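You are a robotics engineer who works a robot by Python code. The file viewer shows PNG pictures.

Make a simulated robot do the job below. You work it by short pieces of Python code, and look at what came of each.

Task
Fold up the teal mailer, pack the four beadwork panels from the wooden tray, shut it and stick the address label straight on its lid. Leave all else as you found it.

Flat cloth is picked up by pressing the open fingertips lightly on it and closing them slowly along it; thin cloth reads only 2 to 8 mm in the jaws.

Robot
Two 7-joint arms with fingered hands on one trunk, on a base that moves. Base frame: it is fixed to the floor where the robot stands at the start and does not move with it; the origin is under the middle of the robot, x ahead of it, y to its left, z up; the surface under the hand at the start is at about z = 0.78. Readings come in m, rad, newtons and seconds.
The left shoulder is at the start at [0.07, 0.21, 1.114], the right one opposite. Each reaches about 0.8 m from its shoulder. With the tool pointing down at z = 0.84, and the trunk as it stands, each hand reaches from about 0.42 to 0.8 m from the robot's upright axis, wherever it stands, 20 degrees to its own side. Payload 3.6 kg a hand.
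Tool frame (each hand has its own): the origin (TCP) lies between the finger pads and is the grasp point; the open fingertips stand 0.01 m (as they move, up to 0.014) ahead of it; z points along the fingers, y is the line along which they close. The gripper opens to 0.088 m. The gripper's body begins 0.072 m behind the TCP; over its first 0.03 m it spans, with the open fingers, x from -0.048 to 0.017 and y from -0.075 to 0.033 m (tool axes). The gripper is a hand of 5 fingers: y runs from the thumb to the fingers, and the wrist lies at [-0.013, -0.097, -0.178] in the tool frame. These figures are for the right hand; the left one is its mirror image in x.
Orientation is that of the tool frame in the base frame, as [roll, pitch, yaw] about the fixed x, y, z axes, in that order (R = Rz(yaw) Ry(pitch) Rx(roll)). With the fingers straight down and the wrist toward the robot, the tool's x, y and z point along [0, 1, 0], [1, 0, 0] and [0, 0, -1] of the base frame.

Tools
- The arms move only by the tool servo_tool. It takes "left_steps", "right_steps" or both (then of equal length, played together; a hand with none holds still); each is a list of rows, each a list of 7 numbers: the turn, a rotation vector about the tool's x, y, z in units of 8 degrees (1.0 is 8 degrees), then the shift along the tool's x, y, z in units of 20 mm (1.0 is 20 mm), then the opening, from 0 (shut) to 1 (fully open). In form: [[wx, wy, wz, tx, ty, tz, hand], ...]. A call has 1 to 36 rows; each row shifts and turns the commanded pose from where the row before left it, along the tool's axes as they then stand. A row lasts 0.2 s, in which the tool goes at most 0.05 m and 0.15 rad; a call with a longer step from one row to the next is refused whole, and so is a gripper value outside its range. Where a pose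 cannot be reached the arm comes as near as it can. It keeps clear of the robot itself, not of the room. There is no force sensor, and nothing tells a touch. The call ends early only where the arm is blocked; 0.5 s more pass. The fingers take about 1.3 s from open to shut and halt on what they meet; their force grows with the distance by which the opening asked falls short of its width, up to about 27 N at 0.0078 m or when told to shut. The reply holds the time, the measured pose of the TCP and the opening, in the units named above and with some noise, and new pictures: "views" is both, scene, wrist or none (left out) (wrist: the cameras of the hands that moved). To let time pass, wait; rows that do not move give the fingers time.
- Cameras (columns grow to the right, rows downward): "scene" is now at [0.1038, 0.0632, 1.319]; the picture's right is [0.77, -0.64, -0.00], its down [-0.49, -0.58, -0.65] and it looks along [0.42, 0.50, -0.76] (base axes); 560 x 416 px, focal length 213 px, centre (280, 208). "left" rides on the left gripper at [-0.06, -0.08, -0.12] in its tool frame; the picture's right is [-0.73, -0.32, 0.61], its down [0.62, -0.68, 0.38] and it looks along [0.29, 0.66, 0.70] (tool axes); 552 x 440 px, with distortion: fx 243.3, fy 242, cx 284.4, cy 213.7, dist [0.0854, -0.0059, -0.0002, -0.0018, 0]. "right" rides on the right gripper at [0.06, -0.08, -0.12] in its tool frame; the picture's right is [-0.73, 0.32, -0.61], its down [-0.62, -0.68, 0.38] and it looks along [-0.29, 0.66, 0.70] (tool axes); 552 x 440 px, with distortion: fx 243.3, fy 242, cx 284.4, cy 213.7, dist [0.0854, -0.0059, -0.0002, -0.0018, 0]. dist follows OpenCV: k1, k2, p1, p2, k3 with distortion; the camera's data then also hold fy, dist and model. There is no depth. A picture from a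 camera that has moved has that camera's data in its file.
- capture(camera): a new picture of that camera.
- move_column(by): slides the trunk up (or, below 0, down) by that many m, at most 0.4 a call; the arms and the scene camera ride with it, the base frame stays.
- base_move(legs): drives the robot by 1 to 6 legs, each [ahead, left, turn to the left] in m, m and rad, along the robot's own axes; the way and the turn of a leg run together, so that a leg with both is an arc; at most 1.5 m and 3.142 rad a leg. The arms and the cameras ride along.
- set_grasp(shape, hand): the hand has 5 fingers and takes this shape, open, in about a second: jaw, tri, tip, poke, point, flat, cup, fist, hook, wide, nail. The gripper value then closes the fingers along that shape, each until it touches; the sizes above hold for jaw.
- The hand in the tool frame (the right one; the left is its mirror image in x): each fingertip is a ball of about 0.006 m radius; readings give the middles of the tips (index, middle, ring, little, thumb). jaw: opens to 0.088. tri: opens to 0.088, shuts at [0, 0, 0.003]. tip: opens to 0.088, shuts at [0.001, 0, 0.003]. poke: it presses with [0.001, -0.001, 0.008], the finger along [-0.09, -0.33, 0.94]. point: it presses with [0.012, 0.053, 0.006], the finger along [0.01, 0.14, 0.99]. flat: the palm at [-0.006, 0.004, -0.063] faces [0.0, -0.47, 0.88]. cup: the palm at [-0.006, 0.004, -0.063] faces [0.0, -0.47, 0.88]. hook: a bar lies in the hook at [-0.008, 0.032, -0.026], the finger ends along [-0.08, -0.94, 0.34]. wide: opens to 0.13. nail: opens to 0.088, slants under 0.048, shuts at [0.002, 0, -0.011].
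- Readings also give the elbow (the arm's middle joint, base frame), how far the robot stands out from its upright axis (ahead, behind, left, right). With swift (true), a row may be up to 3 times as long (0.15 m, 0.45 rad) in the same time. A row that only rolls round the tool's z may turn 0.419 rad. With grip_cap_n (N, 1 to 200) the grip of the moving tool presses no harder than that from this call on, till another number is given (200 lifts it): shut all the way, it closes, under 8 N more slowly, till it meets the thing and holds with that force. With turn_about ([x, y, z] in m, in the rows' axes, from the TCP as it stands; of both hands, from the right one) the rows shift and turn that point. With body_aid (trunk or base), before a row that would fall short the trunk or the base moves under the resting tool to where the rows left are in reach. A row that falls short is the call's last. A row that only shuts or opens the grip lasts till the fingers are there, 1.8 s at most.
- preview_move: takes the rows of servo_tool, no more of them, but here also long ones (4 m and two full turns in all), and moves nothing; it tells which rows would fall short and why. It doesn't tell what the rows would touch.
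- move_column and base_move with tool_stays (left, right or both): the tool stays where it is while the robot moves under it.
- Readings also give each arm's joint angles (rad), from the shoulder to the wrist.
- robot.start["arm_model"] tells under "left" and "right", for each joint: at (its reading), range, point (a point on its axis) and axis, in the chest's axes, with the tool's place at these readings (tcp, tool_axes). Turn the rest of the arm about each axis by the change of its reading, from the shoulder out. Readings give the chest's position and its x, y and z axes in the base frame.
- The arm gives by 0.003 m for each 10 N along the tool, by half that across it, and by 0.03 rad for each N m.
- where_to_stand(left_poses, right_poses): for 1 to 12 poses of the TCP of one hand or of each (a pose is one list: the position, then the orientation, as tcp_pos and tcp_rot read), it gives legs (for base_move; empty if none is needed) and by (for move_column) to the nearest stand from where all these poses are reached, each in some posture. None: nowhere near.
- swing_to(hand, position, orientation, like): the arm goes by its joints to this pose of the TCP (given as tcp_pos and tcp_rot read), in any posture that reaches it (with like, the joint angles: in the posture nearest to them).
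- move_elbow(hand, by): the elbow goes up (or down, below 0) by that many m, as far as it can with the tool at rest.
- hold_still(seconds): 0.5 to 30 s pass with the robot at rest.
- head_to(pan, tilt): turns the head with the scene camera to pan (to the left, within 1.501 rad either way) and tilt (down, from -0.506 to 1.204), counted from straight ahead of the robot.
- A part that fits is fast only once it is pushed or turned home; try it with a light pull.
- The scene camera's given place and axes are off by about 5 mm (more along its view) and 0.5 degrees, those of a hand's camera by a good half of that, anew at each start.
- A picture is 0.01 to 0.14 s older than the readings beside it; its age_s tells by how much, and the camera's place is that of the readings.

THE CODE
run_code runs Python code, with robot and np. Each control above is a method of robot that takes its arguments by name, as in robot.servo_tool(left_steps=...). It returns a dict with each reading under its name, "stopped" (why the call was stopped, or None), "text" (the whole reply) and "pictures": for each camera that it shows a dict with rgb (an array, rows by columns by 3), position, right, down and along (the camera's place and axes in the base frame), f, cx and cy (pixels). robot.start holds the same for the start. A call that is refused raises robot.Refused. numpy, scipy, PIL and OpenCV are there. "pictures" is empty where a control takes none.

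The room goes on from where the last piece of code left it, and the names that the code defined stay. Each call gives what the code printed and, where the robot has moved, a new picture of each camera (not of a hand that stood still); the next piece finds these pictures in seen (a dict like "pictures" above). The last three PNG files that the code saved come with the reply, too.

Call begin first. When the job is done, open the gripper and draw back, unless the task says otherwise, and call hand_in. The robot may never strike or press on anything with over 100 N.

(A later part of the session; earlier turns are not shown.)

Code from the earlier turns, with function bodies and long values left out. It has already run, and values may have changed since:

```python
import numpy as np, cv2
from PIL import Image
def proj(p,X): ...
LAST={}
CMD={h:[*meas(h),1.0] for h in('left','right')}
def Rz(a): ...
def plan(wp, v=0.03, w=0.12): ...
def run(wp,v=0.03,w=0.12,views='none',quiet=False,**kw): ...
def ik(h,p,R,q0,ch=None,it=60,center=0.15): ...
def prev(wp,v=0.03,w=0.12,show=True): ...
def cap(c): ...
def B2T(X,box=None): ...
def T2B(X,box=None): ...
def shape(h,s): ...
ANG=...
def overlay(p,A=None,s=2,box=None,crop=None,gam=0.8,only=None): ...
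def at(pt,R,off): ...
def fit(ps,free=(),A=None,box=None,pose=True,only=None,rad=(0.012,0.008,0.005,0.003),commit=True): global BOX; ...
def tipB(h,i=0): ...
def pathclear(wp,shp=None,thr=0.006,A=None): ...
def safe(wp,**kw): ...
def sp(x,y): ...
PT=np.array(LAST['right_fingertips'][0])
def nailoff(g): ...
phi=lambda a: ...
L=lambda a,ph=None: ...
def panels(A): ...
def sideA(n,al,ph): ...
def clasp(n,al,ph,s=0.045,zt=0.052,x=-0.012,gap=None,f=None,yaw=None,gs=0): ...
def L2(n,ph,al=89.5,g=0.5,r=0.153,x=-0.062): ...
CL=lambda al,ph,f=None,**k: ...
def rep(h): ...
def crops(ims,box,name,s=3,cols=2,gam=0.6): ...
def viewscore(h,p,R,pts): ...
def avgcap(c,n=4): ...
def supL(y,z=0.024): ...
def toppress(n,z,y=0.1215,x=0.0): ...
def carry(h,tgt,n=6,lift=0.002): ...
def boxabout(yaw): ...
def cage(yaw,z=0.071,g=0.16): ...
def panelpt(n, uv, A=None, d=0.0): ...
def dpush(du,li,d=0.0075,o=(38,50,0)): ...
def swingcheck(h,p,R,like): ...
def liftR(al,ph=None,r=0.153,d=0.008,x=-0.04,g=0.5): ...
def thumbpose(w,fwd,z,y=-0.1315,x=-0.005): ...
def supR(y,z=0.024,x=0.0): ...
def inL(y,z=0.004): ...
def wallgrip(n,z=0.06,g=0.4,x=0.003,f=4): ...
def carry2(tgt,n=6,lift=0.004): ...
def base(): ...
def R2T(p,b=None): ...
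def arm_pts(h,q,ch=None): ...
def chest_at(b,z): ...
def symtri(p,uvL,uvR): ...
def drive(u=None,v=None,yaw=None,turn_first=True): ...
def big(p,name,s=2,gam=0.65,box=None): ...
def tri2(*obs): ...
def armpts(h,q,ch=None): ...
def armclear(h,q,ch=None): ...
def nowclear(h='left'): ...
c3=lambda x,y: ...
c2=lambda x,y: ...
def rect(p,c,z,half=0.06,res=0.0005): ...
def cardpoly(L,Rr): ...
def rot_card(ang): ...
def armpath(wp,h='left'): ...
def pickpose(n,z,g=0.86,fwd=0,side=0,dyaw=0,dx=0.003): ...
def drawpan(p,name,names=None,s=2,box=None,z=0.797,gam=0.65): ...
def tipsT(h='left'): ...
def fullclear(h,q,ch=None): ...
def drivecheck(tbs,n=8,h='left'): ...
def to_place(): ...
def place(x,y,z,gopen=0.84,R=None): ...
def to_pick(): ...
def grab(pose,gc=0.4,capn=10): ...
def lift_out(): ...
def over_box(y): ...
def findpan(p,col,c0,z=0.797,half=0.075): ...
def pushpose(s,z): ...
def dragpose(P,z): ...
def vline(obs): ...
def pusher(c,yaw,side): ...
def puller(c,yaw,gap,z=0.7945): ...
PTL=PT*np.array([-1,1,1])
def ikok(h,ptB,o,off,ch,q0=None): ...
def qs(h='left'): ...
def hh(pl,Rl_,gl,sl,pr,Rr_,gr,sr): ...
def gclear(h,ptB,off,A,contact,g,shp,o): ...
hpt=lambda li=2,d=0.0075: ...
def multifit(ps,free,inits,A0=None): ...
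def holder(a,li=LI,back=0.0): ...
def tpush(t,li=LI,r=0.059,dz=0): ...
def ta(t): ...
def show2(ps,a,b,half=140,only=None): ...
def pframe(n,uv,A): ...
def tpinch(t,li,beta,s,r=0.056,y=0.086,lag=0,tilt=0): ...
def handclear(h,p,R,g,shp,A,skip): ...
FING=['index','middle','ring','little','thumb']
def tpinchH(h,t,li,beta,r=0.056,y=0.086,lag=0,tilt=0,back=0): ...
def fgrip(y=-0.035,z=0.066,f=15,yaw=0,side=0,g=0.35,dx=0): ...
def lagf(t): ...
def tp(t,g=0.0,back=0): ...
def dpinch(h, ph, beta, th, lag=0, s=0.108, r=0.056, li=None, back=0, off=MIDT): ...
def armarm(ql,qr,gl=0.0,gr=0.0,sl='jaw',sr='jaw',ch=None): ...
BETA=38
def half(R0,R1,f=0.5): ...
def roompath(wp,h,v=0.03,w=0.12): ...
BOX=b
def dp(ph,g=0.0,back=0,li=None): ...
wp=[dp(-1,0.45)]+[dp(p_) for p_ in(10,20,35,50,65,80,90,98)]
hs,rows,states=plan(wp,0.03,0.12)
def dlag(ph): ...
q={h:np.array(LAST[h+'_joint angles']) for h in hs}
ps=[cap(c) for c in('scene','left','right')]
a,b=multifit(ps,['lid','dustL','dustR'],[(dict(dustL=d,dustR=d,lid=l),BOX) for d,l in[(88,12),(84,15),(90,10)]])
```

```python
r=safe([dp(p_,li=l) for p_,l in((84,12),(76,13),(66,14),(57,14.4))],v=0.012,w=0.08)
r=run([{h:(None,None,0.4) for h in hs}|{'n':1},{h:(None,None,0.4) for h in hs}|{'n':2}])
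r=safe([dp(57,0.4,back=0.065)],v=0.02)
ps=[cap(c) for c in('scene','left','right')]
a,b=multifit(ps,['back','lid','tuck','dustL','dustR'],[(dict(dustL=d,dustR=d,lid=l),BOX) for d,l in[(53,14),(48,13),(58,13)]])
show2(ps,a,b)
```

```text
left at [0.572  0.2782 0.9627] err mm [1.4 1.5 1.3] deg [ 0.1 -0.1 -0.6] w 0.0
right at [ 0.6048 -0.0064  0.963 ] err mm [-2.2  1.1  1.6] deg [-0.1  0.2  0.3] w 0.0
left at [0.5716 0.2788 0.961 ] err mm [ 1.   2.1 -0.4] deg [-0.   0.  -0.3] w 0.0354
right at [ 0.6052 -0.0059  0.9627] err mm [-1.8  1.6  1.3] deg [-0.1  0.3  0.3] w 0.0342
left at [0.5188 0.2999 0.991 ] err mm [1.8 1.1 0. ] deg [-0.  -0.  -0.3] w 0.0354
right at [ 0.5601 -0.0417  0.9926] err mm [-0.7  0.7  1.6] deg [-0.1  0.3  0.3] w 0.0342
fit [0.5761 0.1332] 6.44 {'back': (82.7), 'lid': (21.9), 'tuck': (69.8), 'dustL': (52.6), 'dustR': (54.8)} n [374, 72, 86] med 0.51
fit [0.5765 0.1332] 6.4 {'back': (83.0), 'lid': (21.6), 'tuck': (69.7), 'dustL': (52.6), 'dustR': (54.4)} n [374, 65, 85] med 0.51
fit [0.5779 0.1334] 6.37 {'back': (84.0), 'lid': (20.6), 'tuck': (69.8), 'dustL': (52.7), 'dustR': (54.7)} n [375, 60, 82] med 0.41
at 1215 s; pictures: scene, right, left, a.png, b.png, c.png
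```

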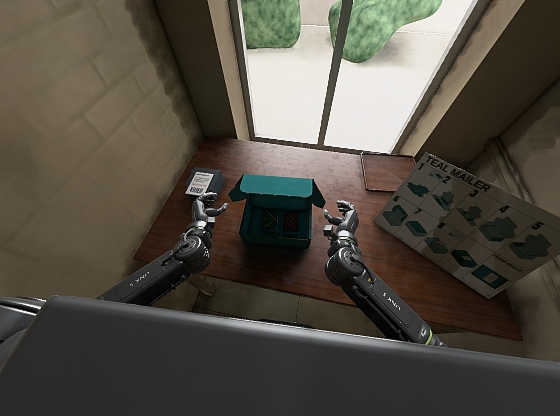

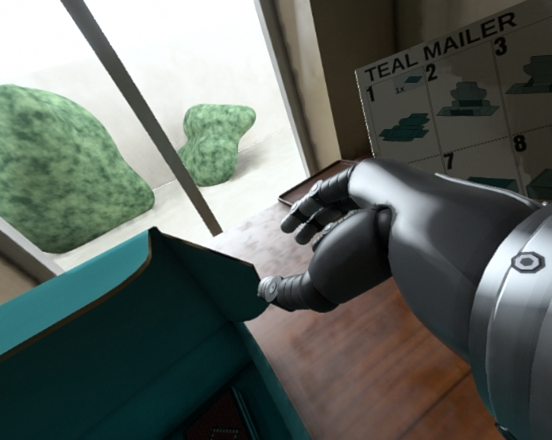

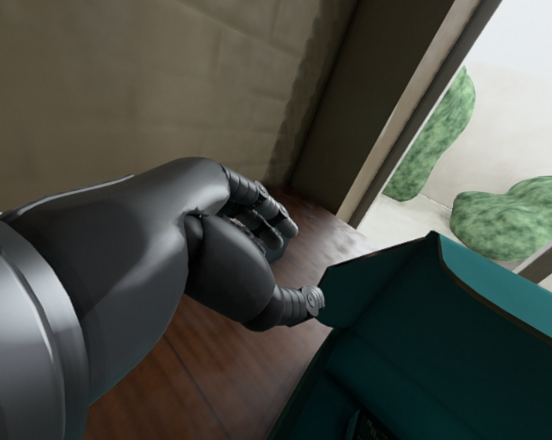

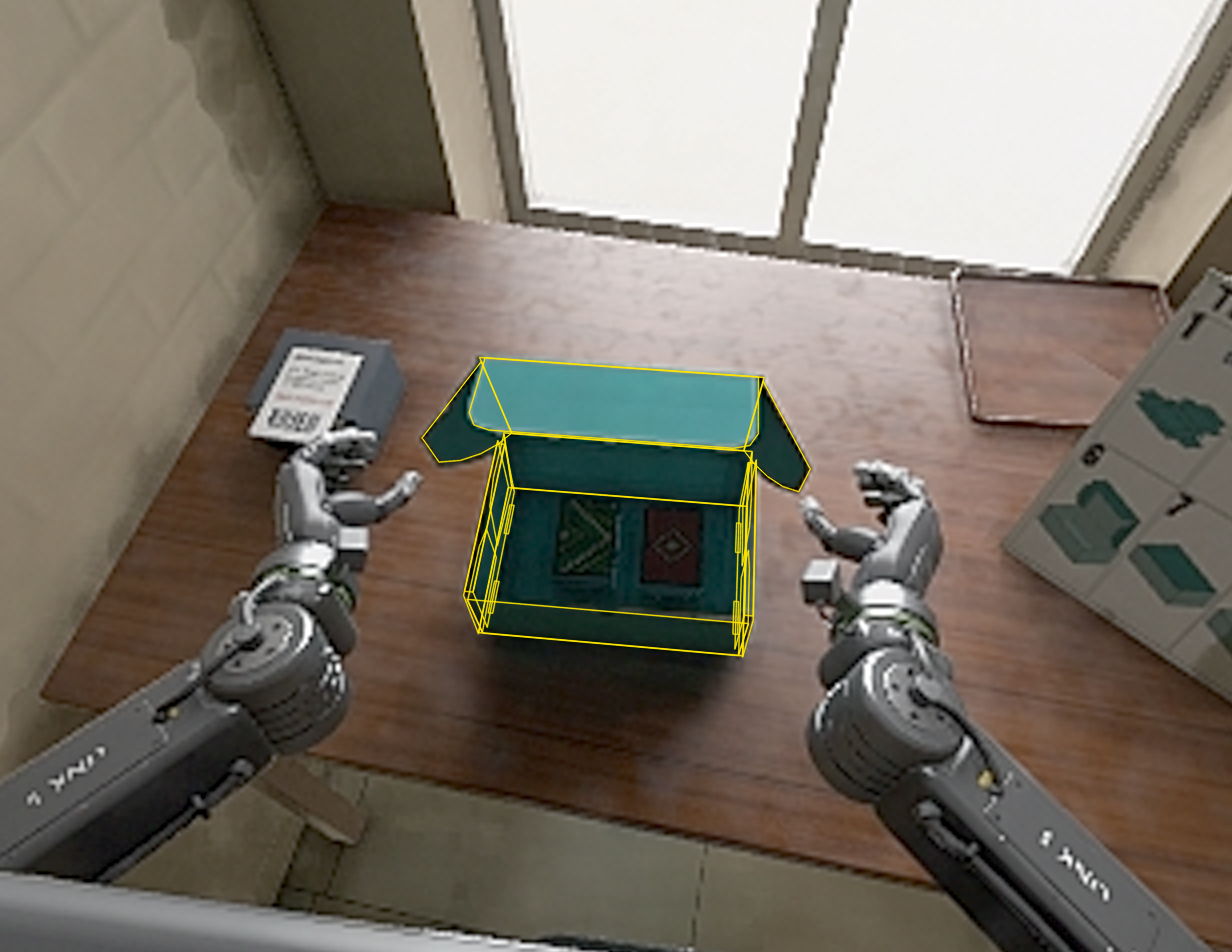

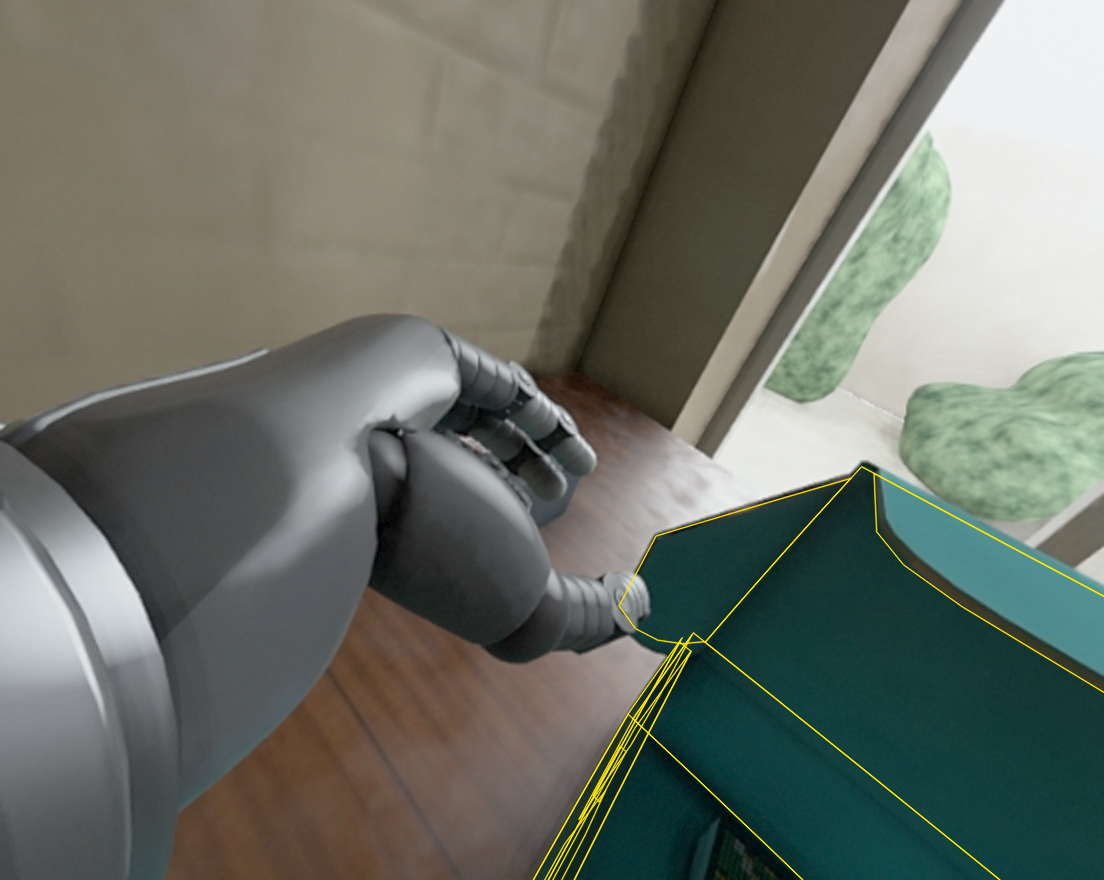

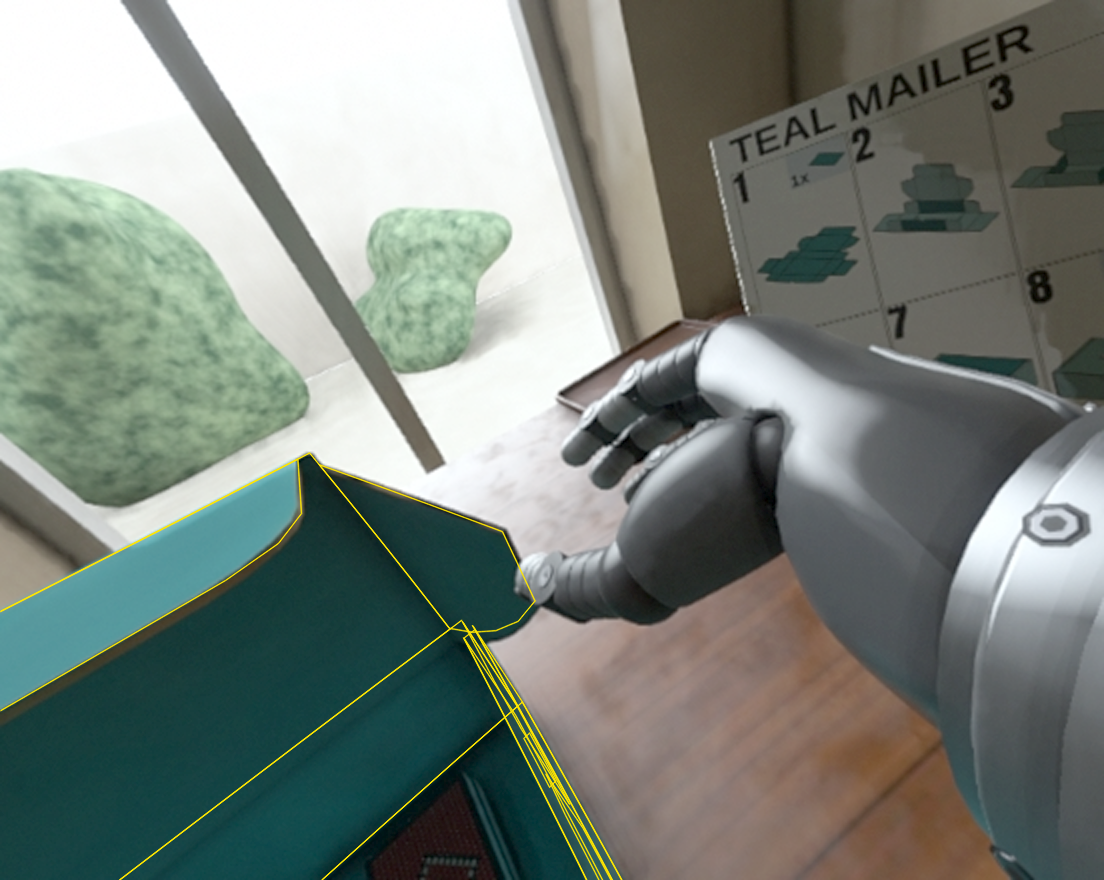

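```python
a,b=fit(ps,['lid','tuck','dustL','dustR'],A=dict(back=88,lid=15.5,tuck=71,dustL=53,dustR=54.5),box=b)
def Rzy(z,y):
    z=np.array(z,float);z/=np.linalg.norm(z);y=np.array(y,float);y=y-z*(y@z);y/=np.linalg.norm(y);return np.array([np.cross(y,z),y,z]).T
def dpress(h,ph,li,s=0.116,r=0.053,out=0.0,zx=0.05,zz=-0.45):
    sg=1 if h=='left' else -1;n='dust'+('L' if sg>0 else 'R')
    pt=panelpt(n,(0.165+s,sg*(0.1125+r)),{n:ph,'lid':li},-0.0075-out)
    R=Rz(BOX['yaw'])@Rzy([zx,-sg*0.88,zz],[1,0,0])
    return at(B2T(pt),R,PTL if sg>0 else PT),R,1.0
for h in hs:
    q=np.array(LAST[h+'_joint angles'])
    for ph,li in[(53,15),(75,14),(95,13),(95,35),(95,58)]:
        p,R,g=dpress(h,ph,li);q,e,mg,el=ik(h,p,R,q,it=30,center=0.05);n='dust'+h[0].upper()
        print(h,ph,li,np.round(p,3),round(e,4),round(mg,2),np.round(el,2),handclear(h,p,R,1.0,'point',{'dustL':ph,'dustR':ph,'lid':li},(n,['index'])),np.round(T2B(p+R@(PTL if h=='left' else PT)),4))
```

```text
fit [0.5811 0.1338] 6.48 {'lid': np.float64(16.1), 'tuck': np.float64(70.4), 'dustL': np.float64(53.1), 'dustR': np.float64(54.7)} n [380, 57, 73] med 0.42
left 53 15 [0.531 0.281 0.958] 0.0 0.34 [0.15 0.48 1.15] (0.005, 'thumb-dustL') [0.022  0.1504 0.1895]
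left 75 14 [0.524 0.263 0.956] 0.0 0.39 [0.15 0.49 1.15] (0.012, 'thumb-dustL') [0.0126 0.1335 0.1882]
left 95 13 [0.523 0.245 0.957] 0.0 0.43 [0.16 0.49 1.16] (0.019, 'thumb-dustL') [0.0103 0.1154 0.1886]
left 95 35 [0.49  0.241 0.921] 0.0 0.61 [0.13 0.47 1.14] (0.019, 'index-dustL') [-0.0231  0.1154  0.1531]
left 95 58 [0.472 0.239 0.874] 0.0 0.76 [0.12 0.45 1.11] (0.014, 'index-stripL') [-0.0412  0.1154  0.1055]
right 53 15 [ 0.565 -0.021  0.958] 0.0 0.73 [ 0.3  -0.39  1.15] (0.005, 'thumb-dustR') [ 0.022  -0.1504  0.1895]
right 75 14 [ 0.554 -0.005  0.956] 0.0 0.78 [ 0.29 -0.38  1.14] (0.012, 'thumb-dustR') [ 0.0126 -0.1335  0.1882]
right 95 13 [0.55  0.013 0.957] 0.0 0.78 [ 0.3  -0.37  1.13] (0.019, 'thumb-dustR') [ 0.0103 -0.1154  0.1886]
right 95 35 [0.517 0.009 0.921] 0.0 0.8 [ 0.26 -0.37  1.11] (0.019, 'index-dustR') [-0.0231 -0.1154  0.1531]
right 95 58 [0.499 0.007 0.874] 0.0 0.95 [ 0.23 -0.35  1.08] (0.014, 'index-stripR') [-0.0412 -0.1154  0.1055]
at 1215 s; pictures: none, as the robot has not moved
```

```python
BOX['c']=np.array([0.578,0.1335])
wp=[{h:(CMD[h][0]+Rz(BOX['yaw'])@np.array([0,s_*0.03,0]),None,None) for h,s_ in(('left',1),('right',-1))}]
r=safe(wp)
shape('left','point');shape('right','point')
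def dpp(ph,li,out=0.0,lat=0.0):
    o={}
    for h,s_ in(('left',1),('right',-1)):
        p,R,g=dpress(h,ph,li,out=out,zx=-0.03);o[h]=(p+Rz(BOX['yaw'])@np.array([0,s_*lat,0]),R,g)
    return o
wp=[dpp(53,16,lat=0.05),dpp(53,16,lat=0.02)]
pathclear(wp,thr=0.015);roompath(wp,'left')
r=safe(wp,v=0.025)
ps=[cap(c) for c in('scene','left','right')]
a,b=fit(ps,['lid','tuck','dustL','dustR'],commit=False)
show2(ps,a,b)
```

```text
left at [0.5148 0.3292 0.9905] err mm [ 1.1  0.6 -0.5] deg [-0.  -0.  -0.3] w 0.0354
right at [ 0.5638 -0.0717  0.9926] err mm [-0.4  0.5  1.6] deg [-0.   0.2  0.2] w 0.0342
left 11 {}
right 11 {}
left wall 0.102 dispenser 0.083 table 0.158
left at [0.5256 0.3064 0.9596] err mm [2.2 2.1 1. ] deg [ 0.2 -0.4 -0.2] w 0.0003
right at [ 0.5639 -0.0449  0.9592] err mm [0.8 0.4 0.6] deg [ 0.   0.4 -0. ] w 0.0003
fit [0.5772 0.1335] 6.39 {'lid': np.float64(14.7), 'tuck': np.float64(71.0), 'dustL': np.float64(54.7), 'dustR': np.float64(54.8)} n [355, 225, 321] med 0.41
at 1222 s; pictures: scene, right, left, a.png, b.png, c.png
```

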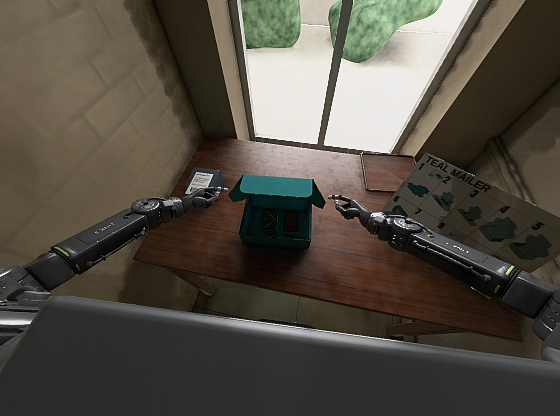

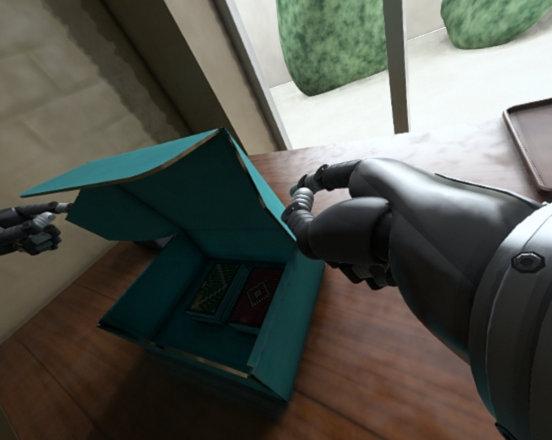

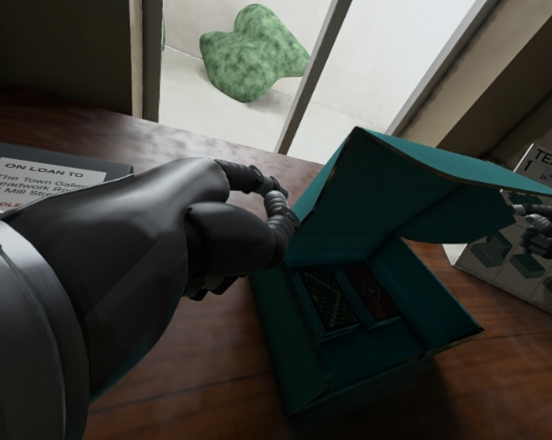

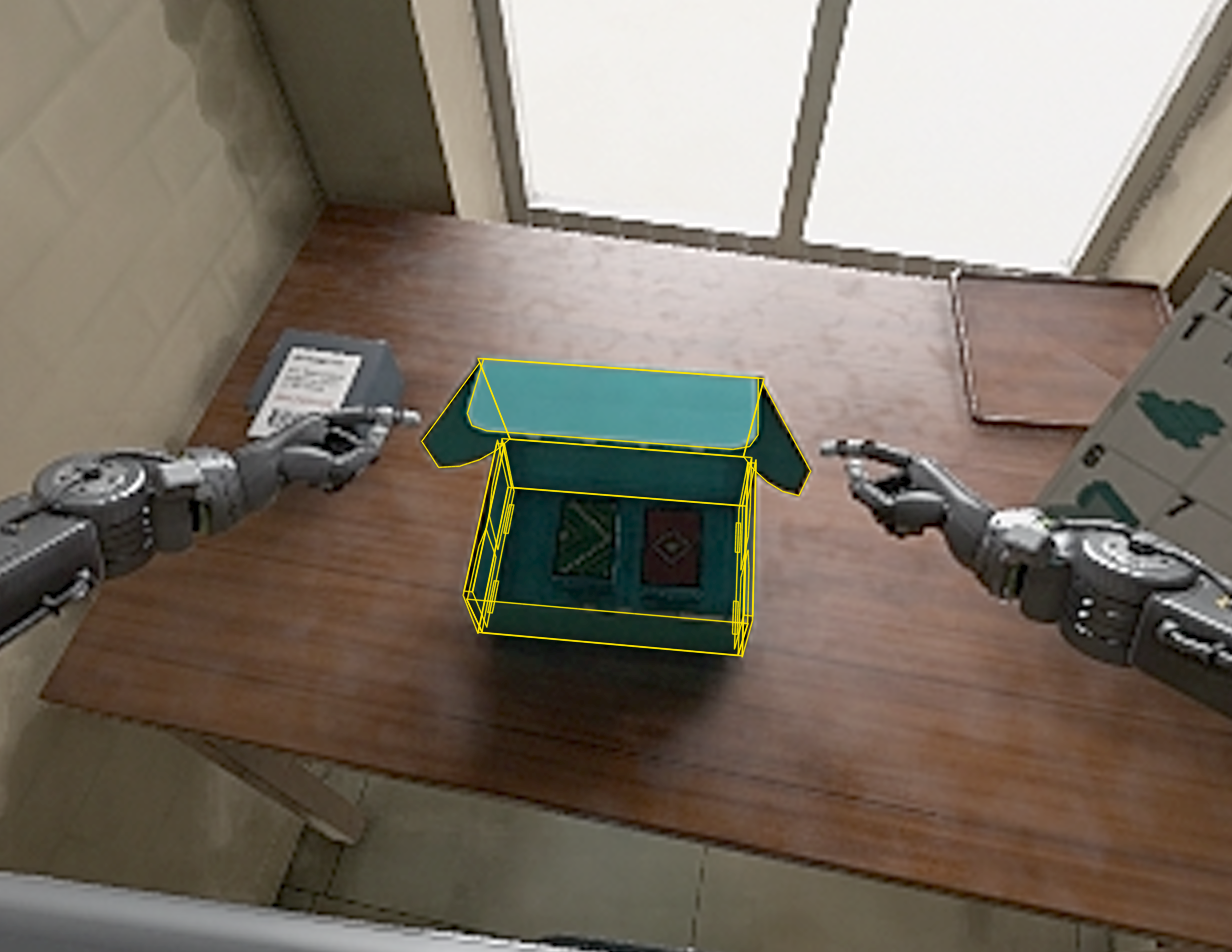

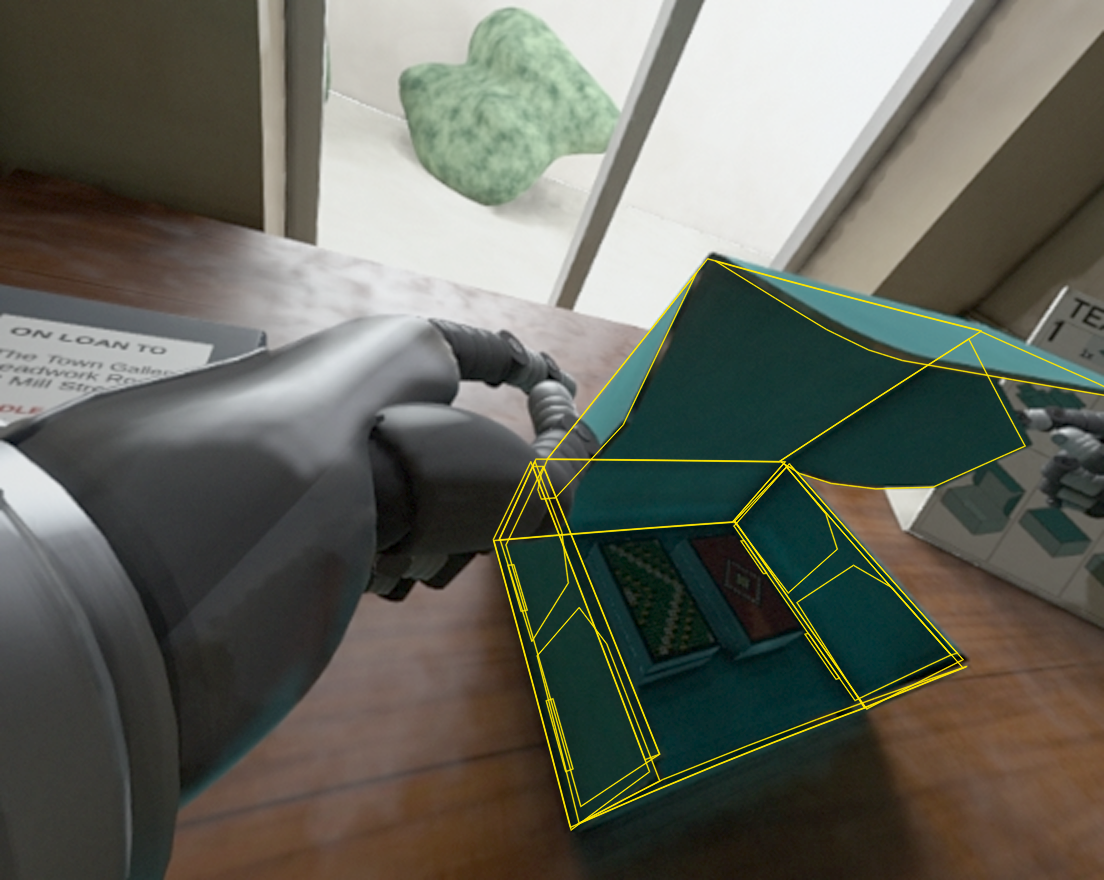

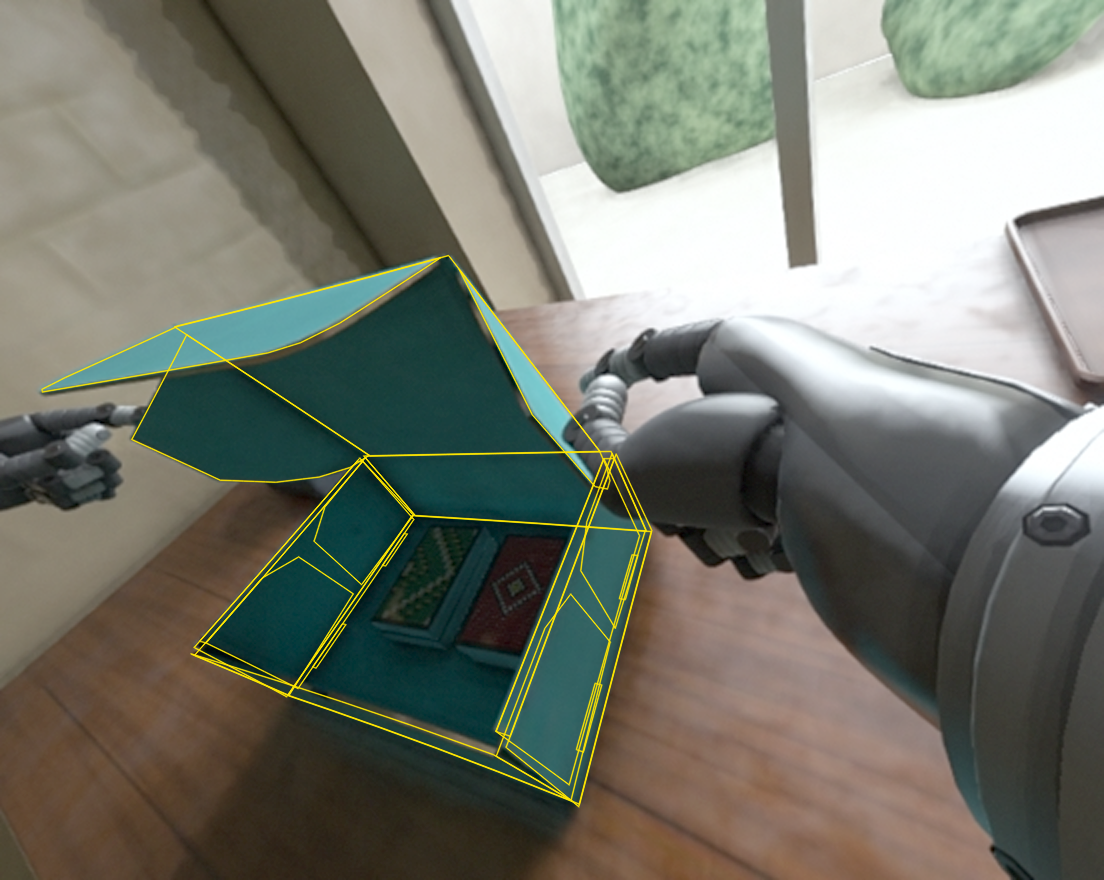

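```python
BOX=b;ANG.update(a)
wp=[dpp(55,14.7,lat=0.003)]+[dpp(ph,li) for ph,li in((60,14.7),(68,14.2),(76,13.5),(84,13),(90,13),(95,13))]
r=safe(wp,v=0.006)
for h in hs: print(h,np.round(tipB(h,0),4))
ps=[cap(c) for c in('scene','left','right')]
a,b=multifit(ps,['lid','dustL','dustR'],[(dict(dustL=d,dustR=d,lid=l),BOX) for d,l in[(93,14),(90,17),(95,11)]])
show2(ps,a,b)
```

```text
left at [0.5208 0.2511 0.9604] err mm [1.6 2.5 1.5] deg [ 0.2 -0.3  0. ] w 0.0003
right at [0.5458 0.0084 0.9598] err mm [-0.4  0.   0.9] deg [ 0.   0.3 -0.2] w 0.0003
left [0.0111 0.1177 0.1908]
right [ 0.0087 -0.1146  0.1885]
fit [0.5751 0.135 ] 6.44 {'lid': (13.3), 'dustL': (95.5), 'dustR': (93.1)} n [282, 269, 304] med 0.55
fit [0.575 0.135] 6.44 {'lid': (13.3), 'dustL': (95.6), 'dustR': (93.1)} n [282, 269, 304] med 0.54
fit [0.5751 0.1349] 6.44 {'lid': (13.3), 'dustL': (95.3), 'dustR': (93.2)} n [281, 266, 305] med 0.55
at 1225 s; pictures: scene, right, left, a.png, b.png, c.png
```

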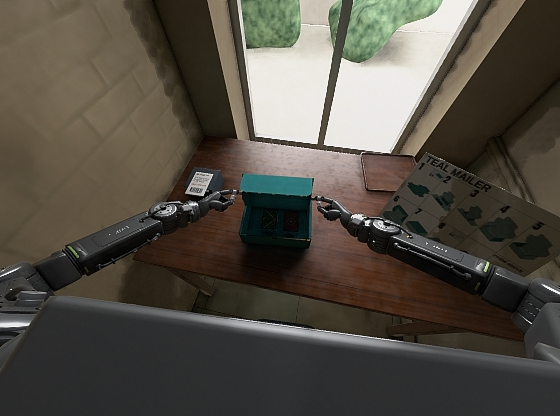

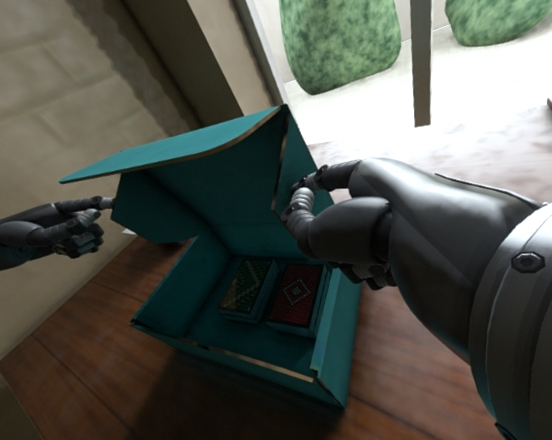

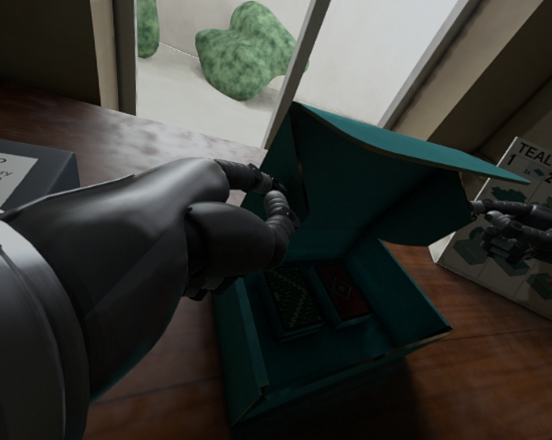

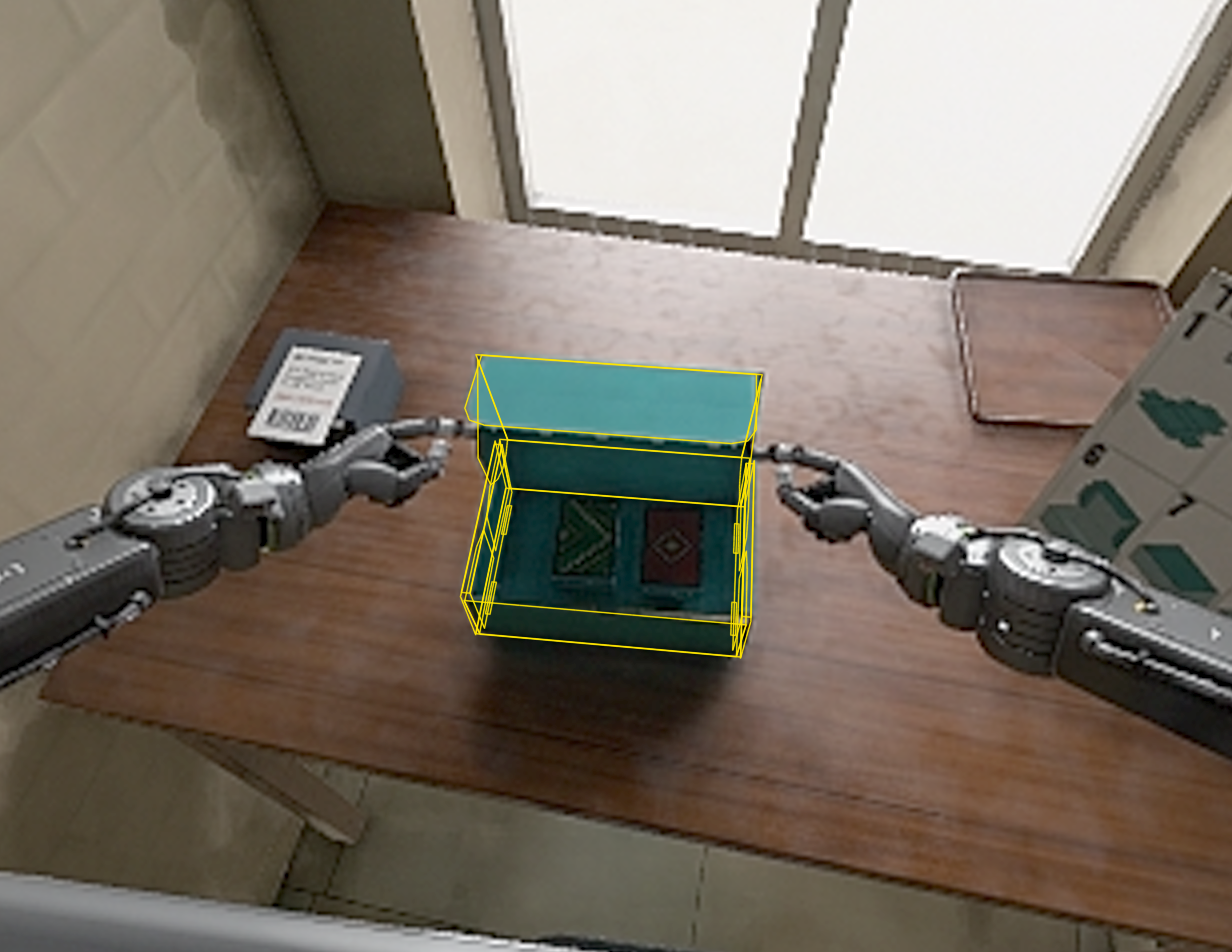

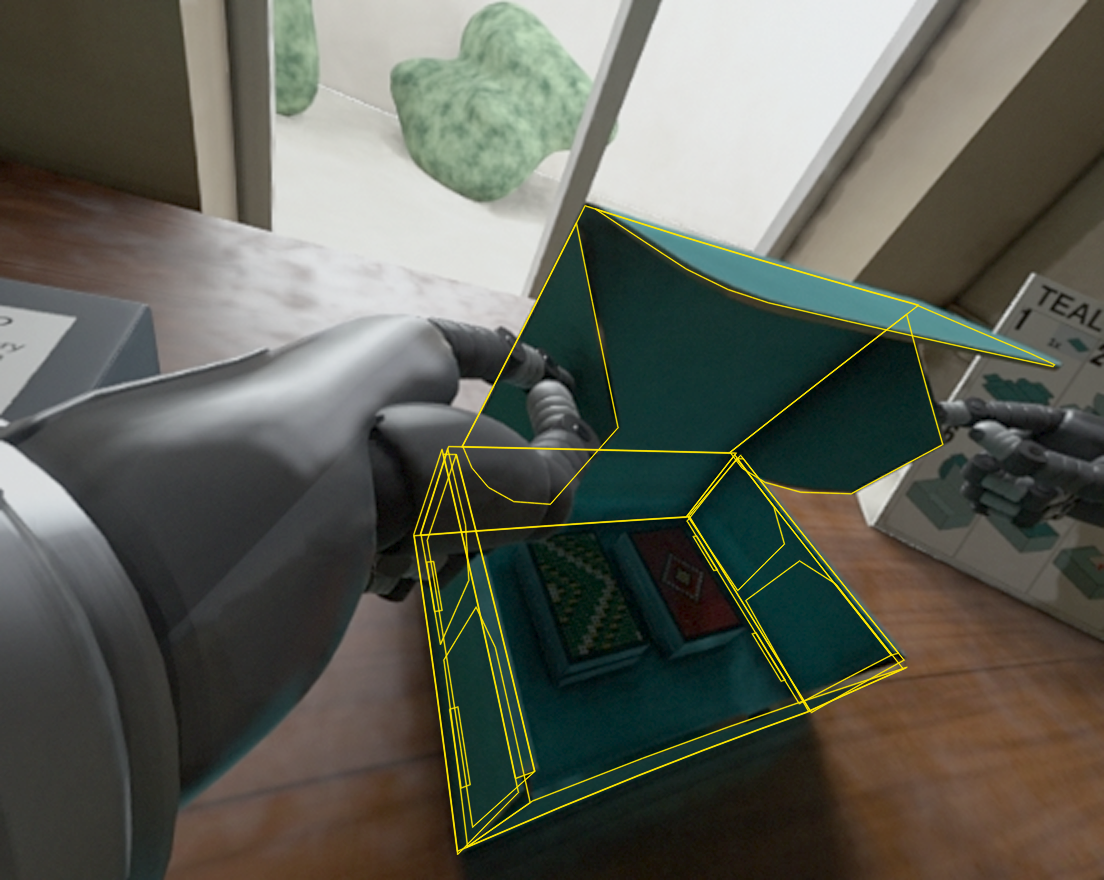

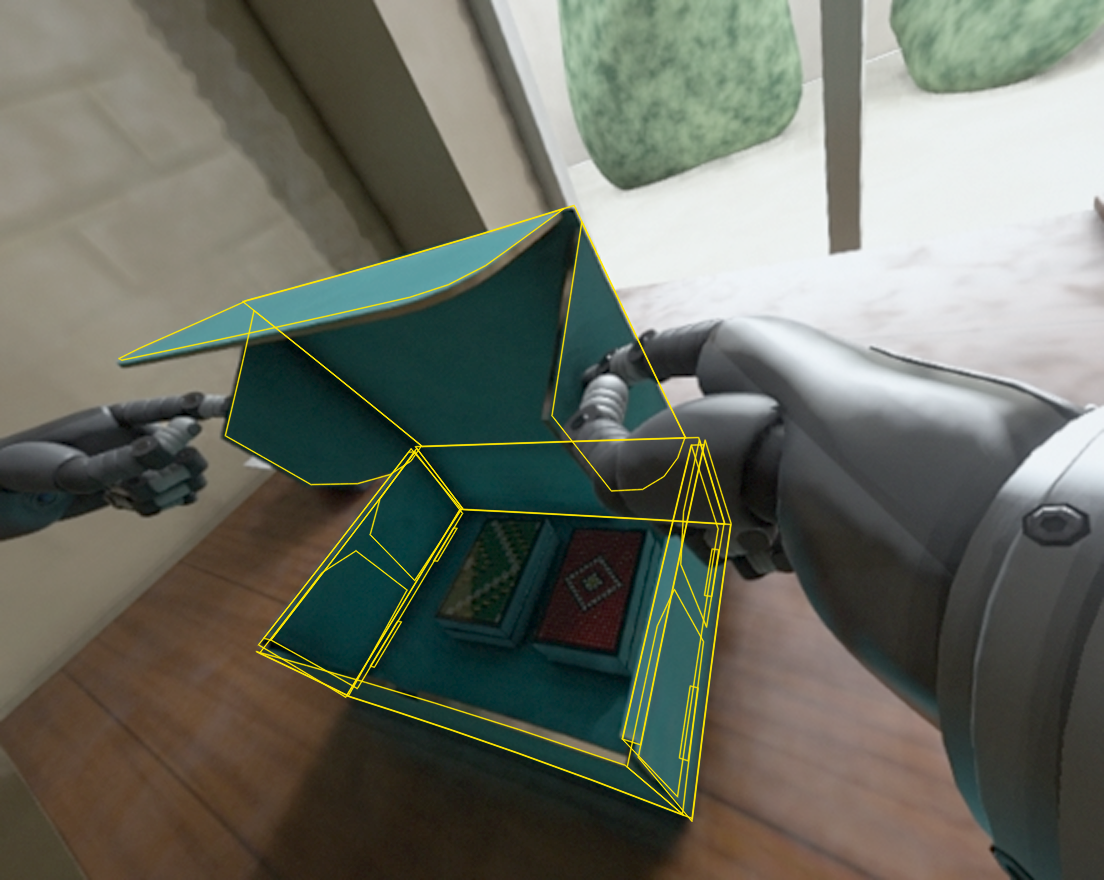

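```python
wp=[dpp(96,li) for li in(15,19,23,27,31,35)]
r=safe(wp,v=0.006)
for h in hs: print(h,np.round(tipB(h,0),4))
ps=[cap(c) for c in('scene','left','right')]
a,b=multifit(ps,['lid','dustL','dustR'],[(dict(dustL=d,dustR=d,lid=l),BOX) for d,l in[(95,35),(94,30),(95,25)]])
show2(ps,a,b)
```

```text
left at [0.4877 0.2449 0.9229] err mm [ 1.7  0.9 -0.4] deg [ 0.  -0.2 -0.1] w 0.0003
right at [0.5118 0.005  0.9227] err mm [-1.  -0.5 -0.6] deg [ 0.1  0.2 -0.1] w 0.0003
left [-0.0225  0.1151  0.1543]
right [-0.0251 -0.1137  0.1524]
fit [0.5757 0.1337] 6.33 {'lid': (22.8), 'dustL': (92.5), 'dustR': (93.2)} n [276, 247, 277] med 0.56
fit [0.5765 0.1337] 6.21 {'lid': (27.6), 'dustL': (99.0), 'dustR': (91.0)} n [202, 143, 184] med 0.58
fit [0.5765 0.1338] 6.28 {'lid': (32.3), 'dustL': (95.9), 'dustR': (93.7)} n [178, 151, 168] med 0.57
at 1228 s; pictures: scene, right, left, a.png, b.png, c.png
```

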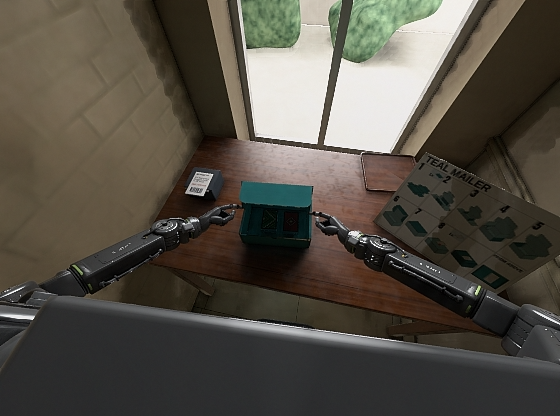

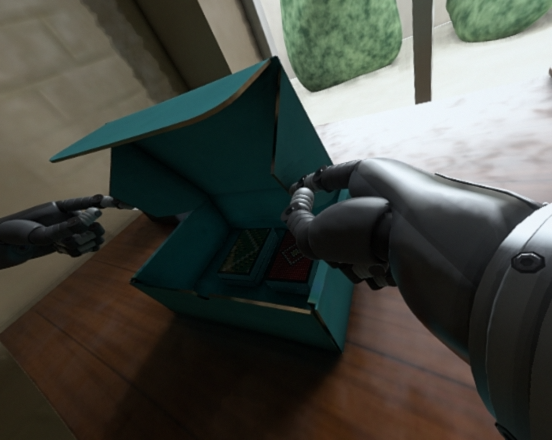

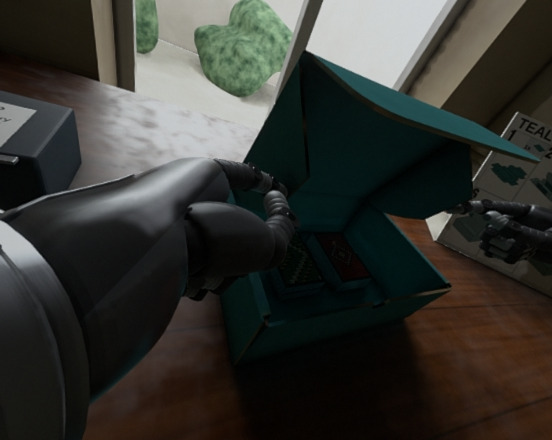

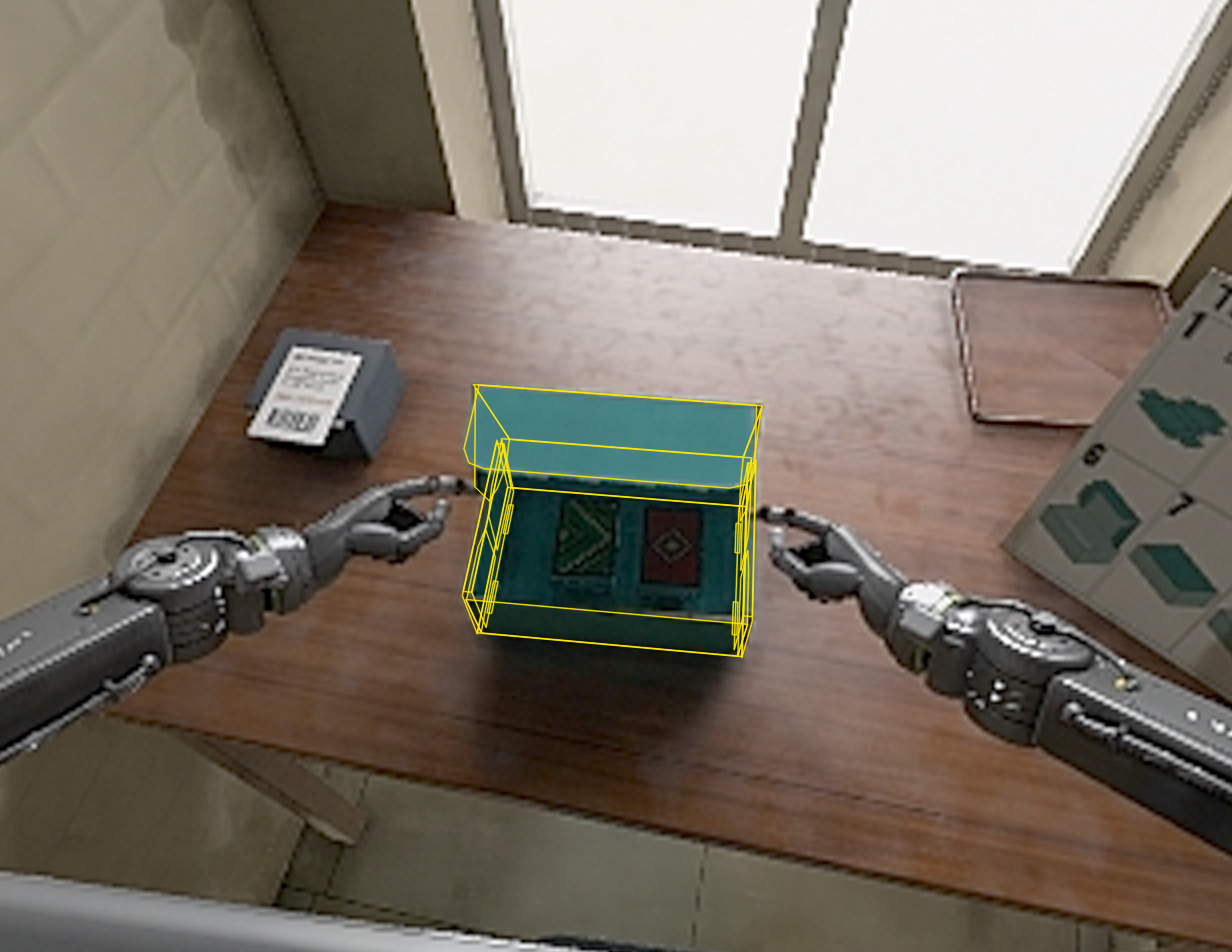

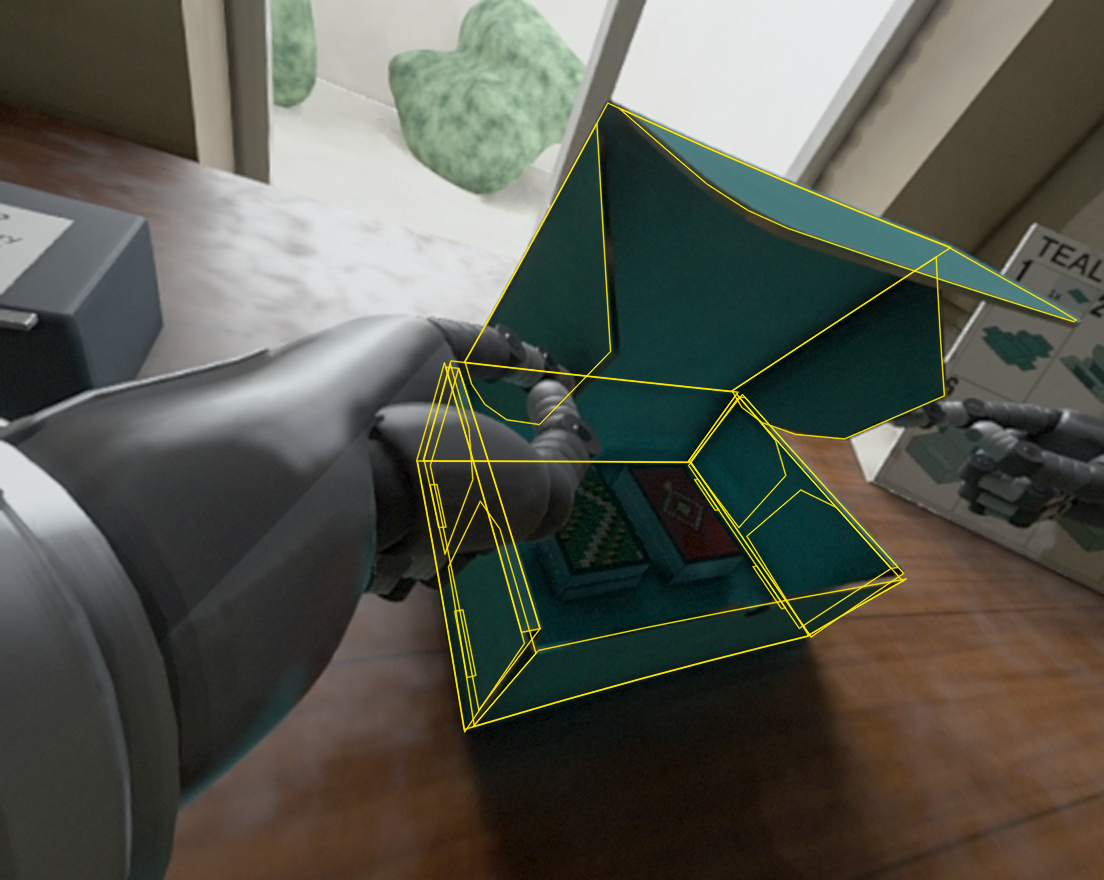

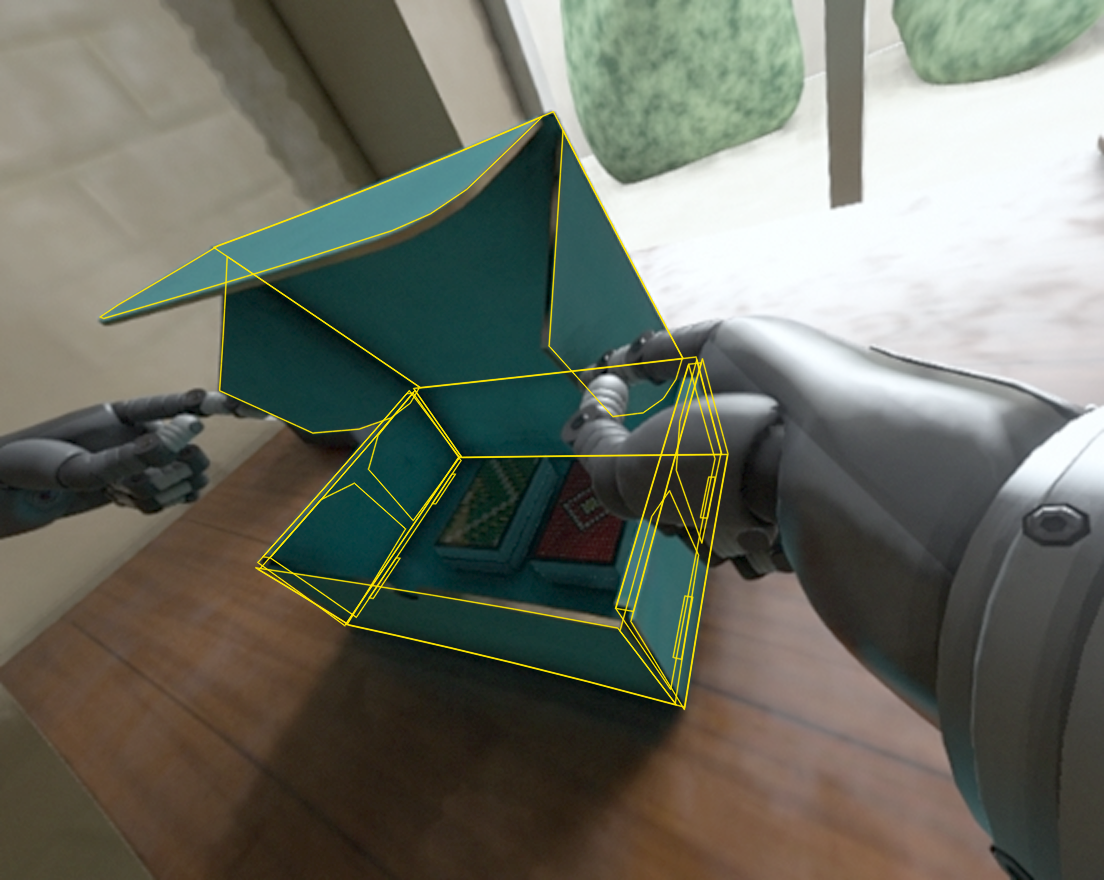

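```python
pl_=avgcap('left');pr_=avgcap('right')
def zoom(p,ptB,half=40,s=10,gam=0.5,A=None,box=None,ov=False):
    u,v=proj(p,B2T(ptB,box));im=np.asarray(p['rgb'],np.float32)
    x0=int(np.clip(u-half,0,im.shape[1]-2*half));y0=int(np.clip(v-half,0,im.shape[0]-2*half))
    if ov: return overlay(p,A,s,box=box,crop=(x0,y0,x0+2*half,y0+2*half),gam=gam)
    c=im[y0:y0+2*half,x0:x0+2*half];c=cv2.resize(c,None,fx=s,fy=s,interpolation=cv2.INTER_CUBIC)
    lo,hi=np.percentile(c,1),np.percentile(c,85)*1.3
    return (255*np.clip((c-lo)/(hi-lo),0,1)**0.8).astype(np.uint8)
Image.fromarray(np.hstack([zoom(pl_,[0.06,-0.1135,0.09],35,10),zoom(pr_,[0.06,0.1135,0.09],35,10)])).save('a.png')
```

```text
at 1228 s; pictures: a.png
```

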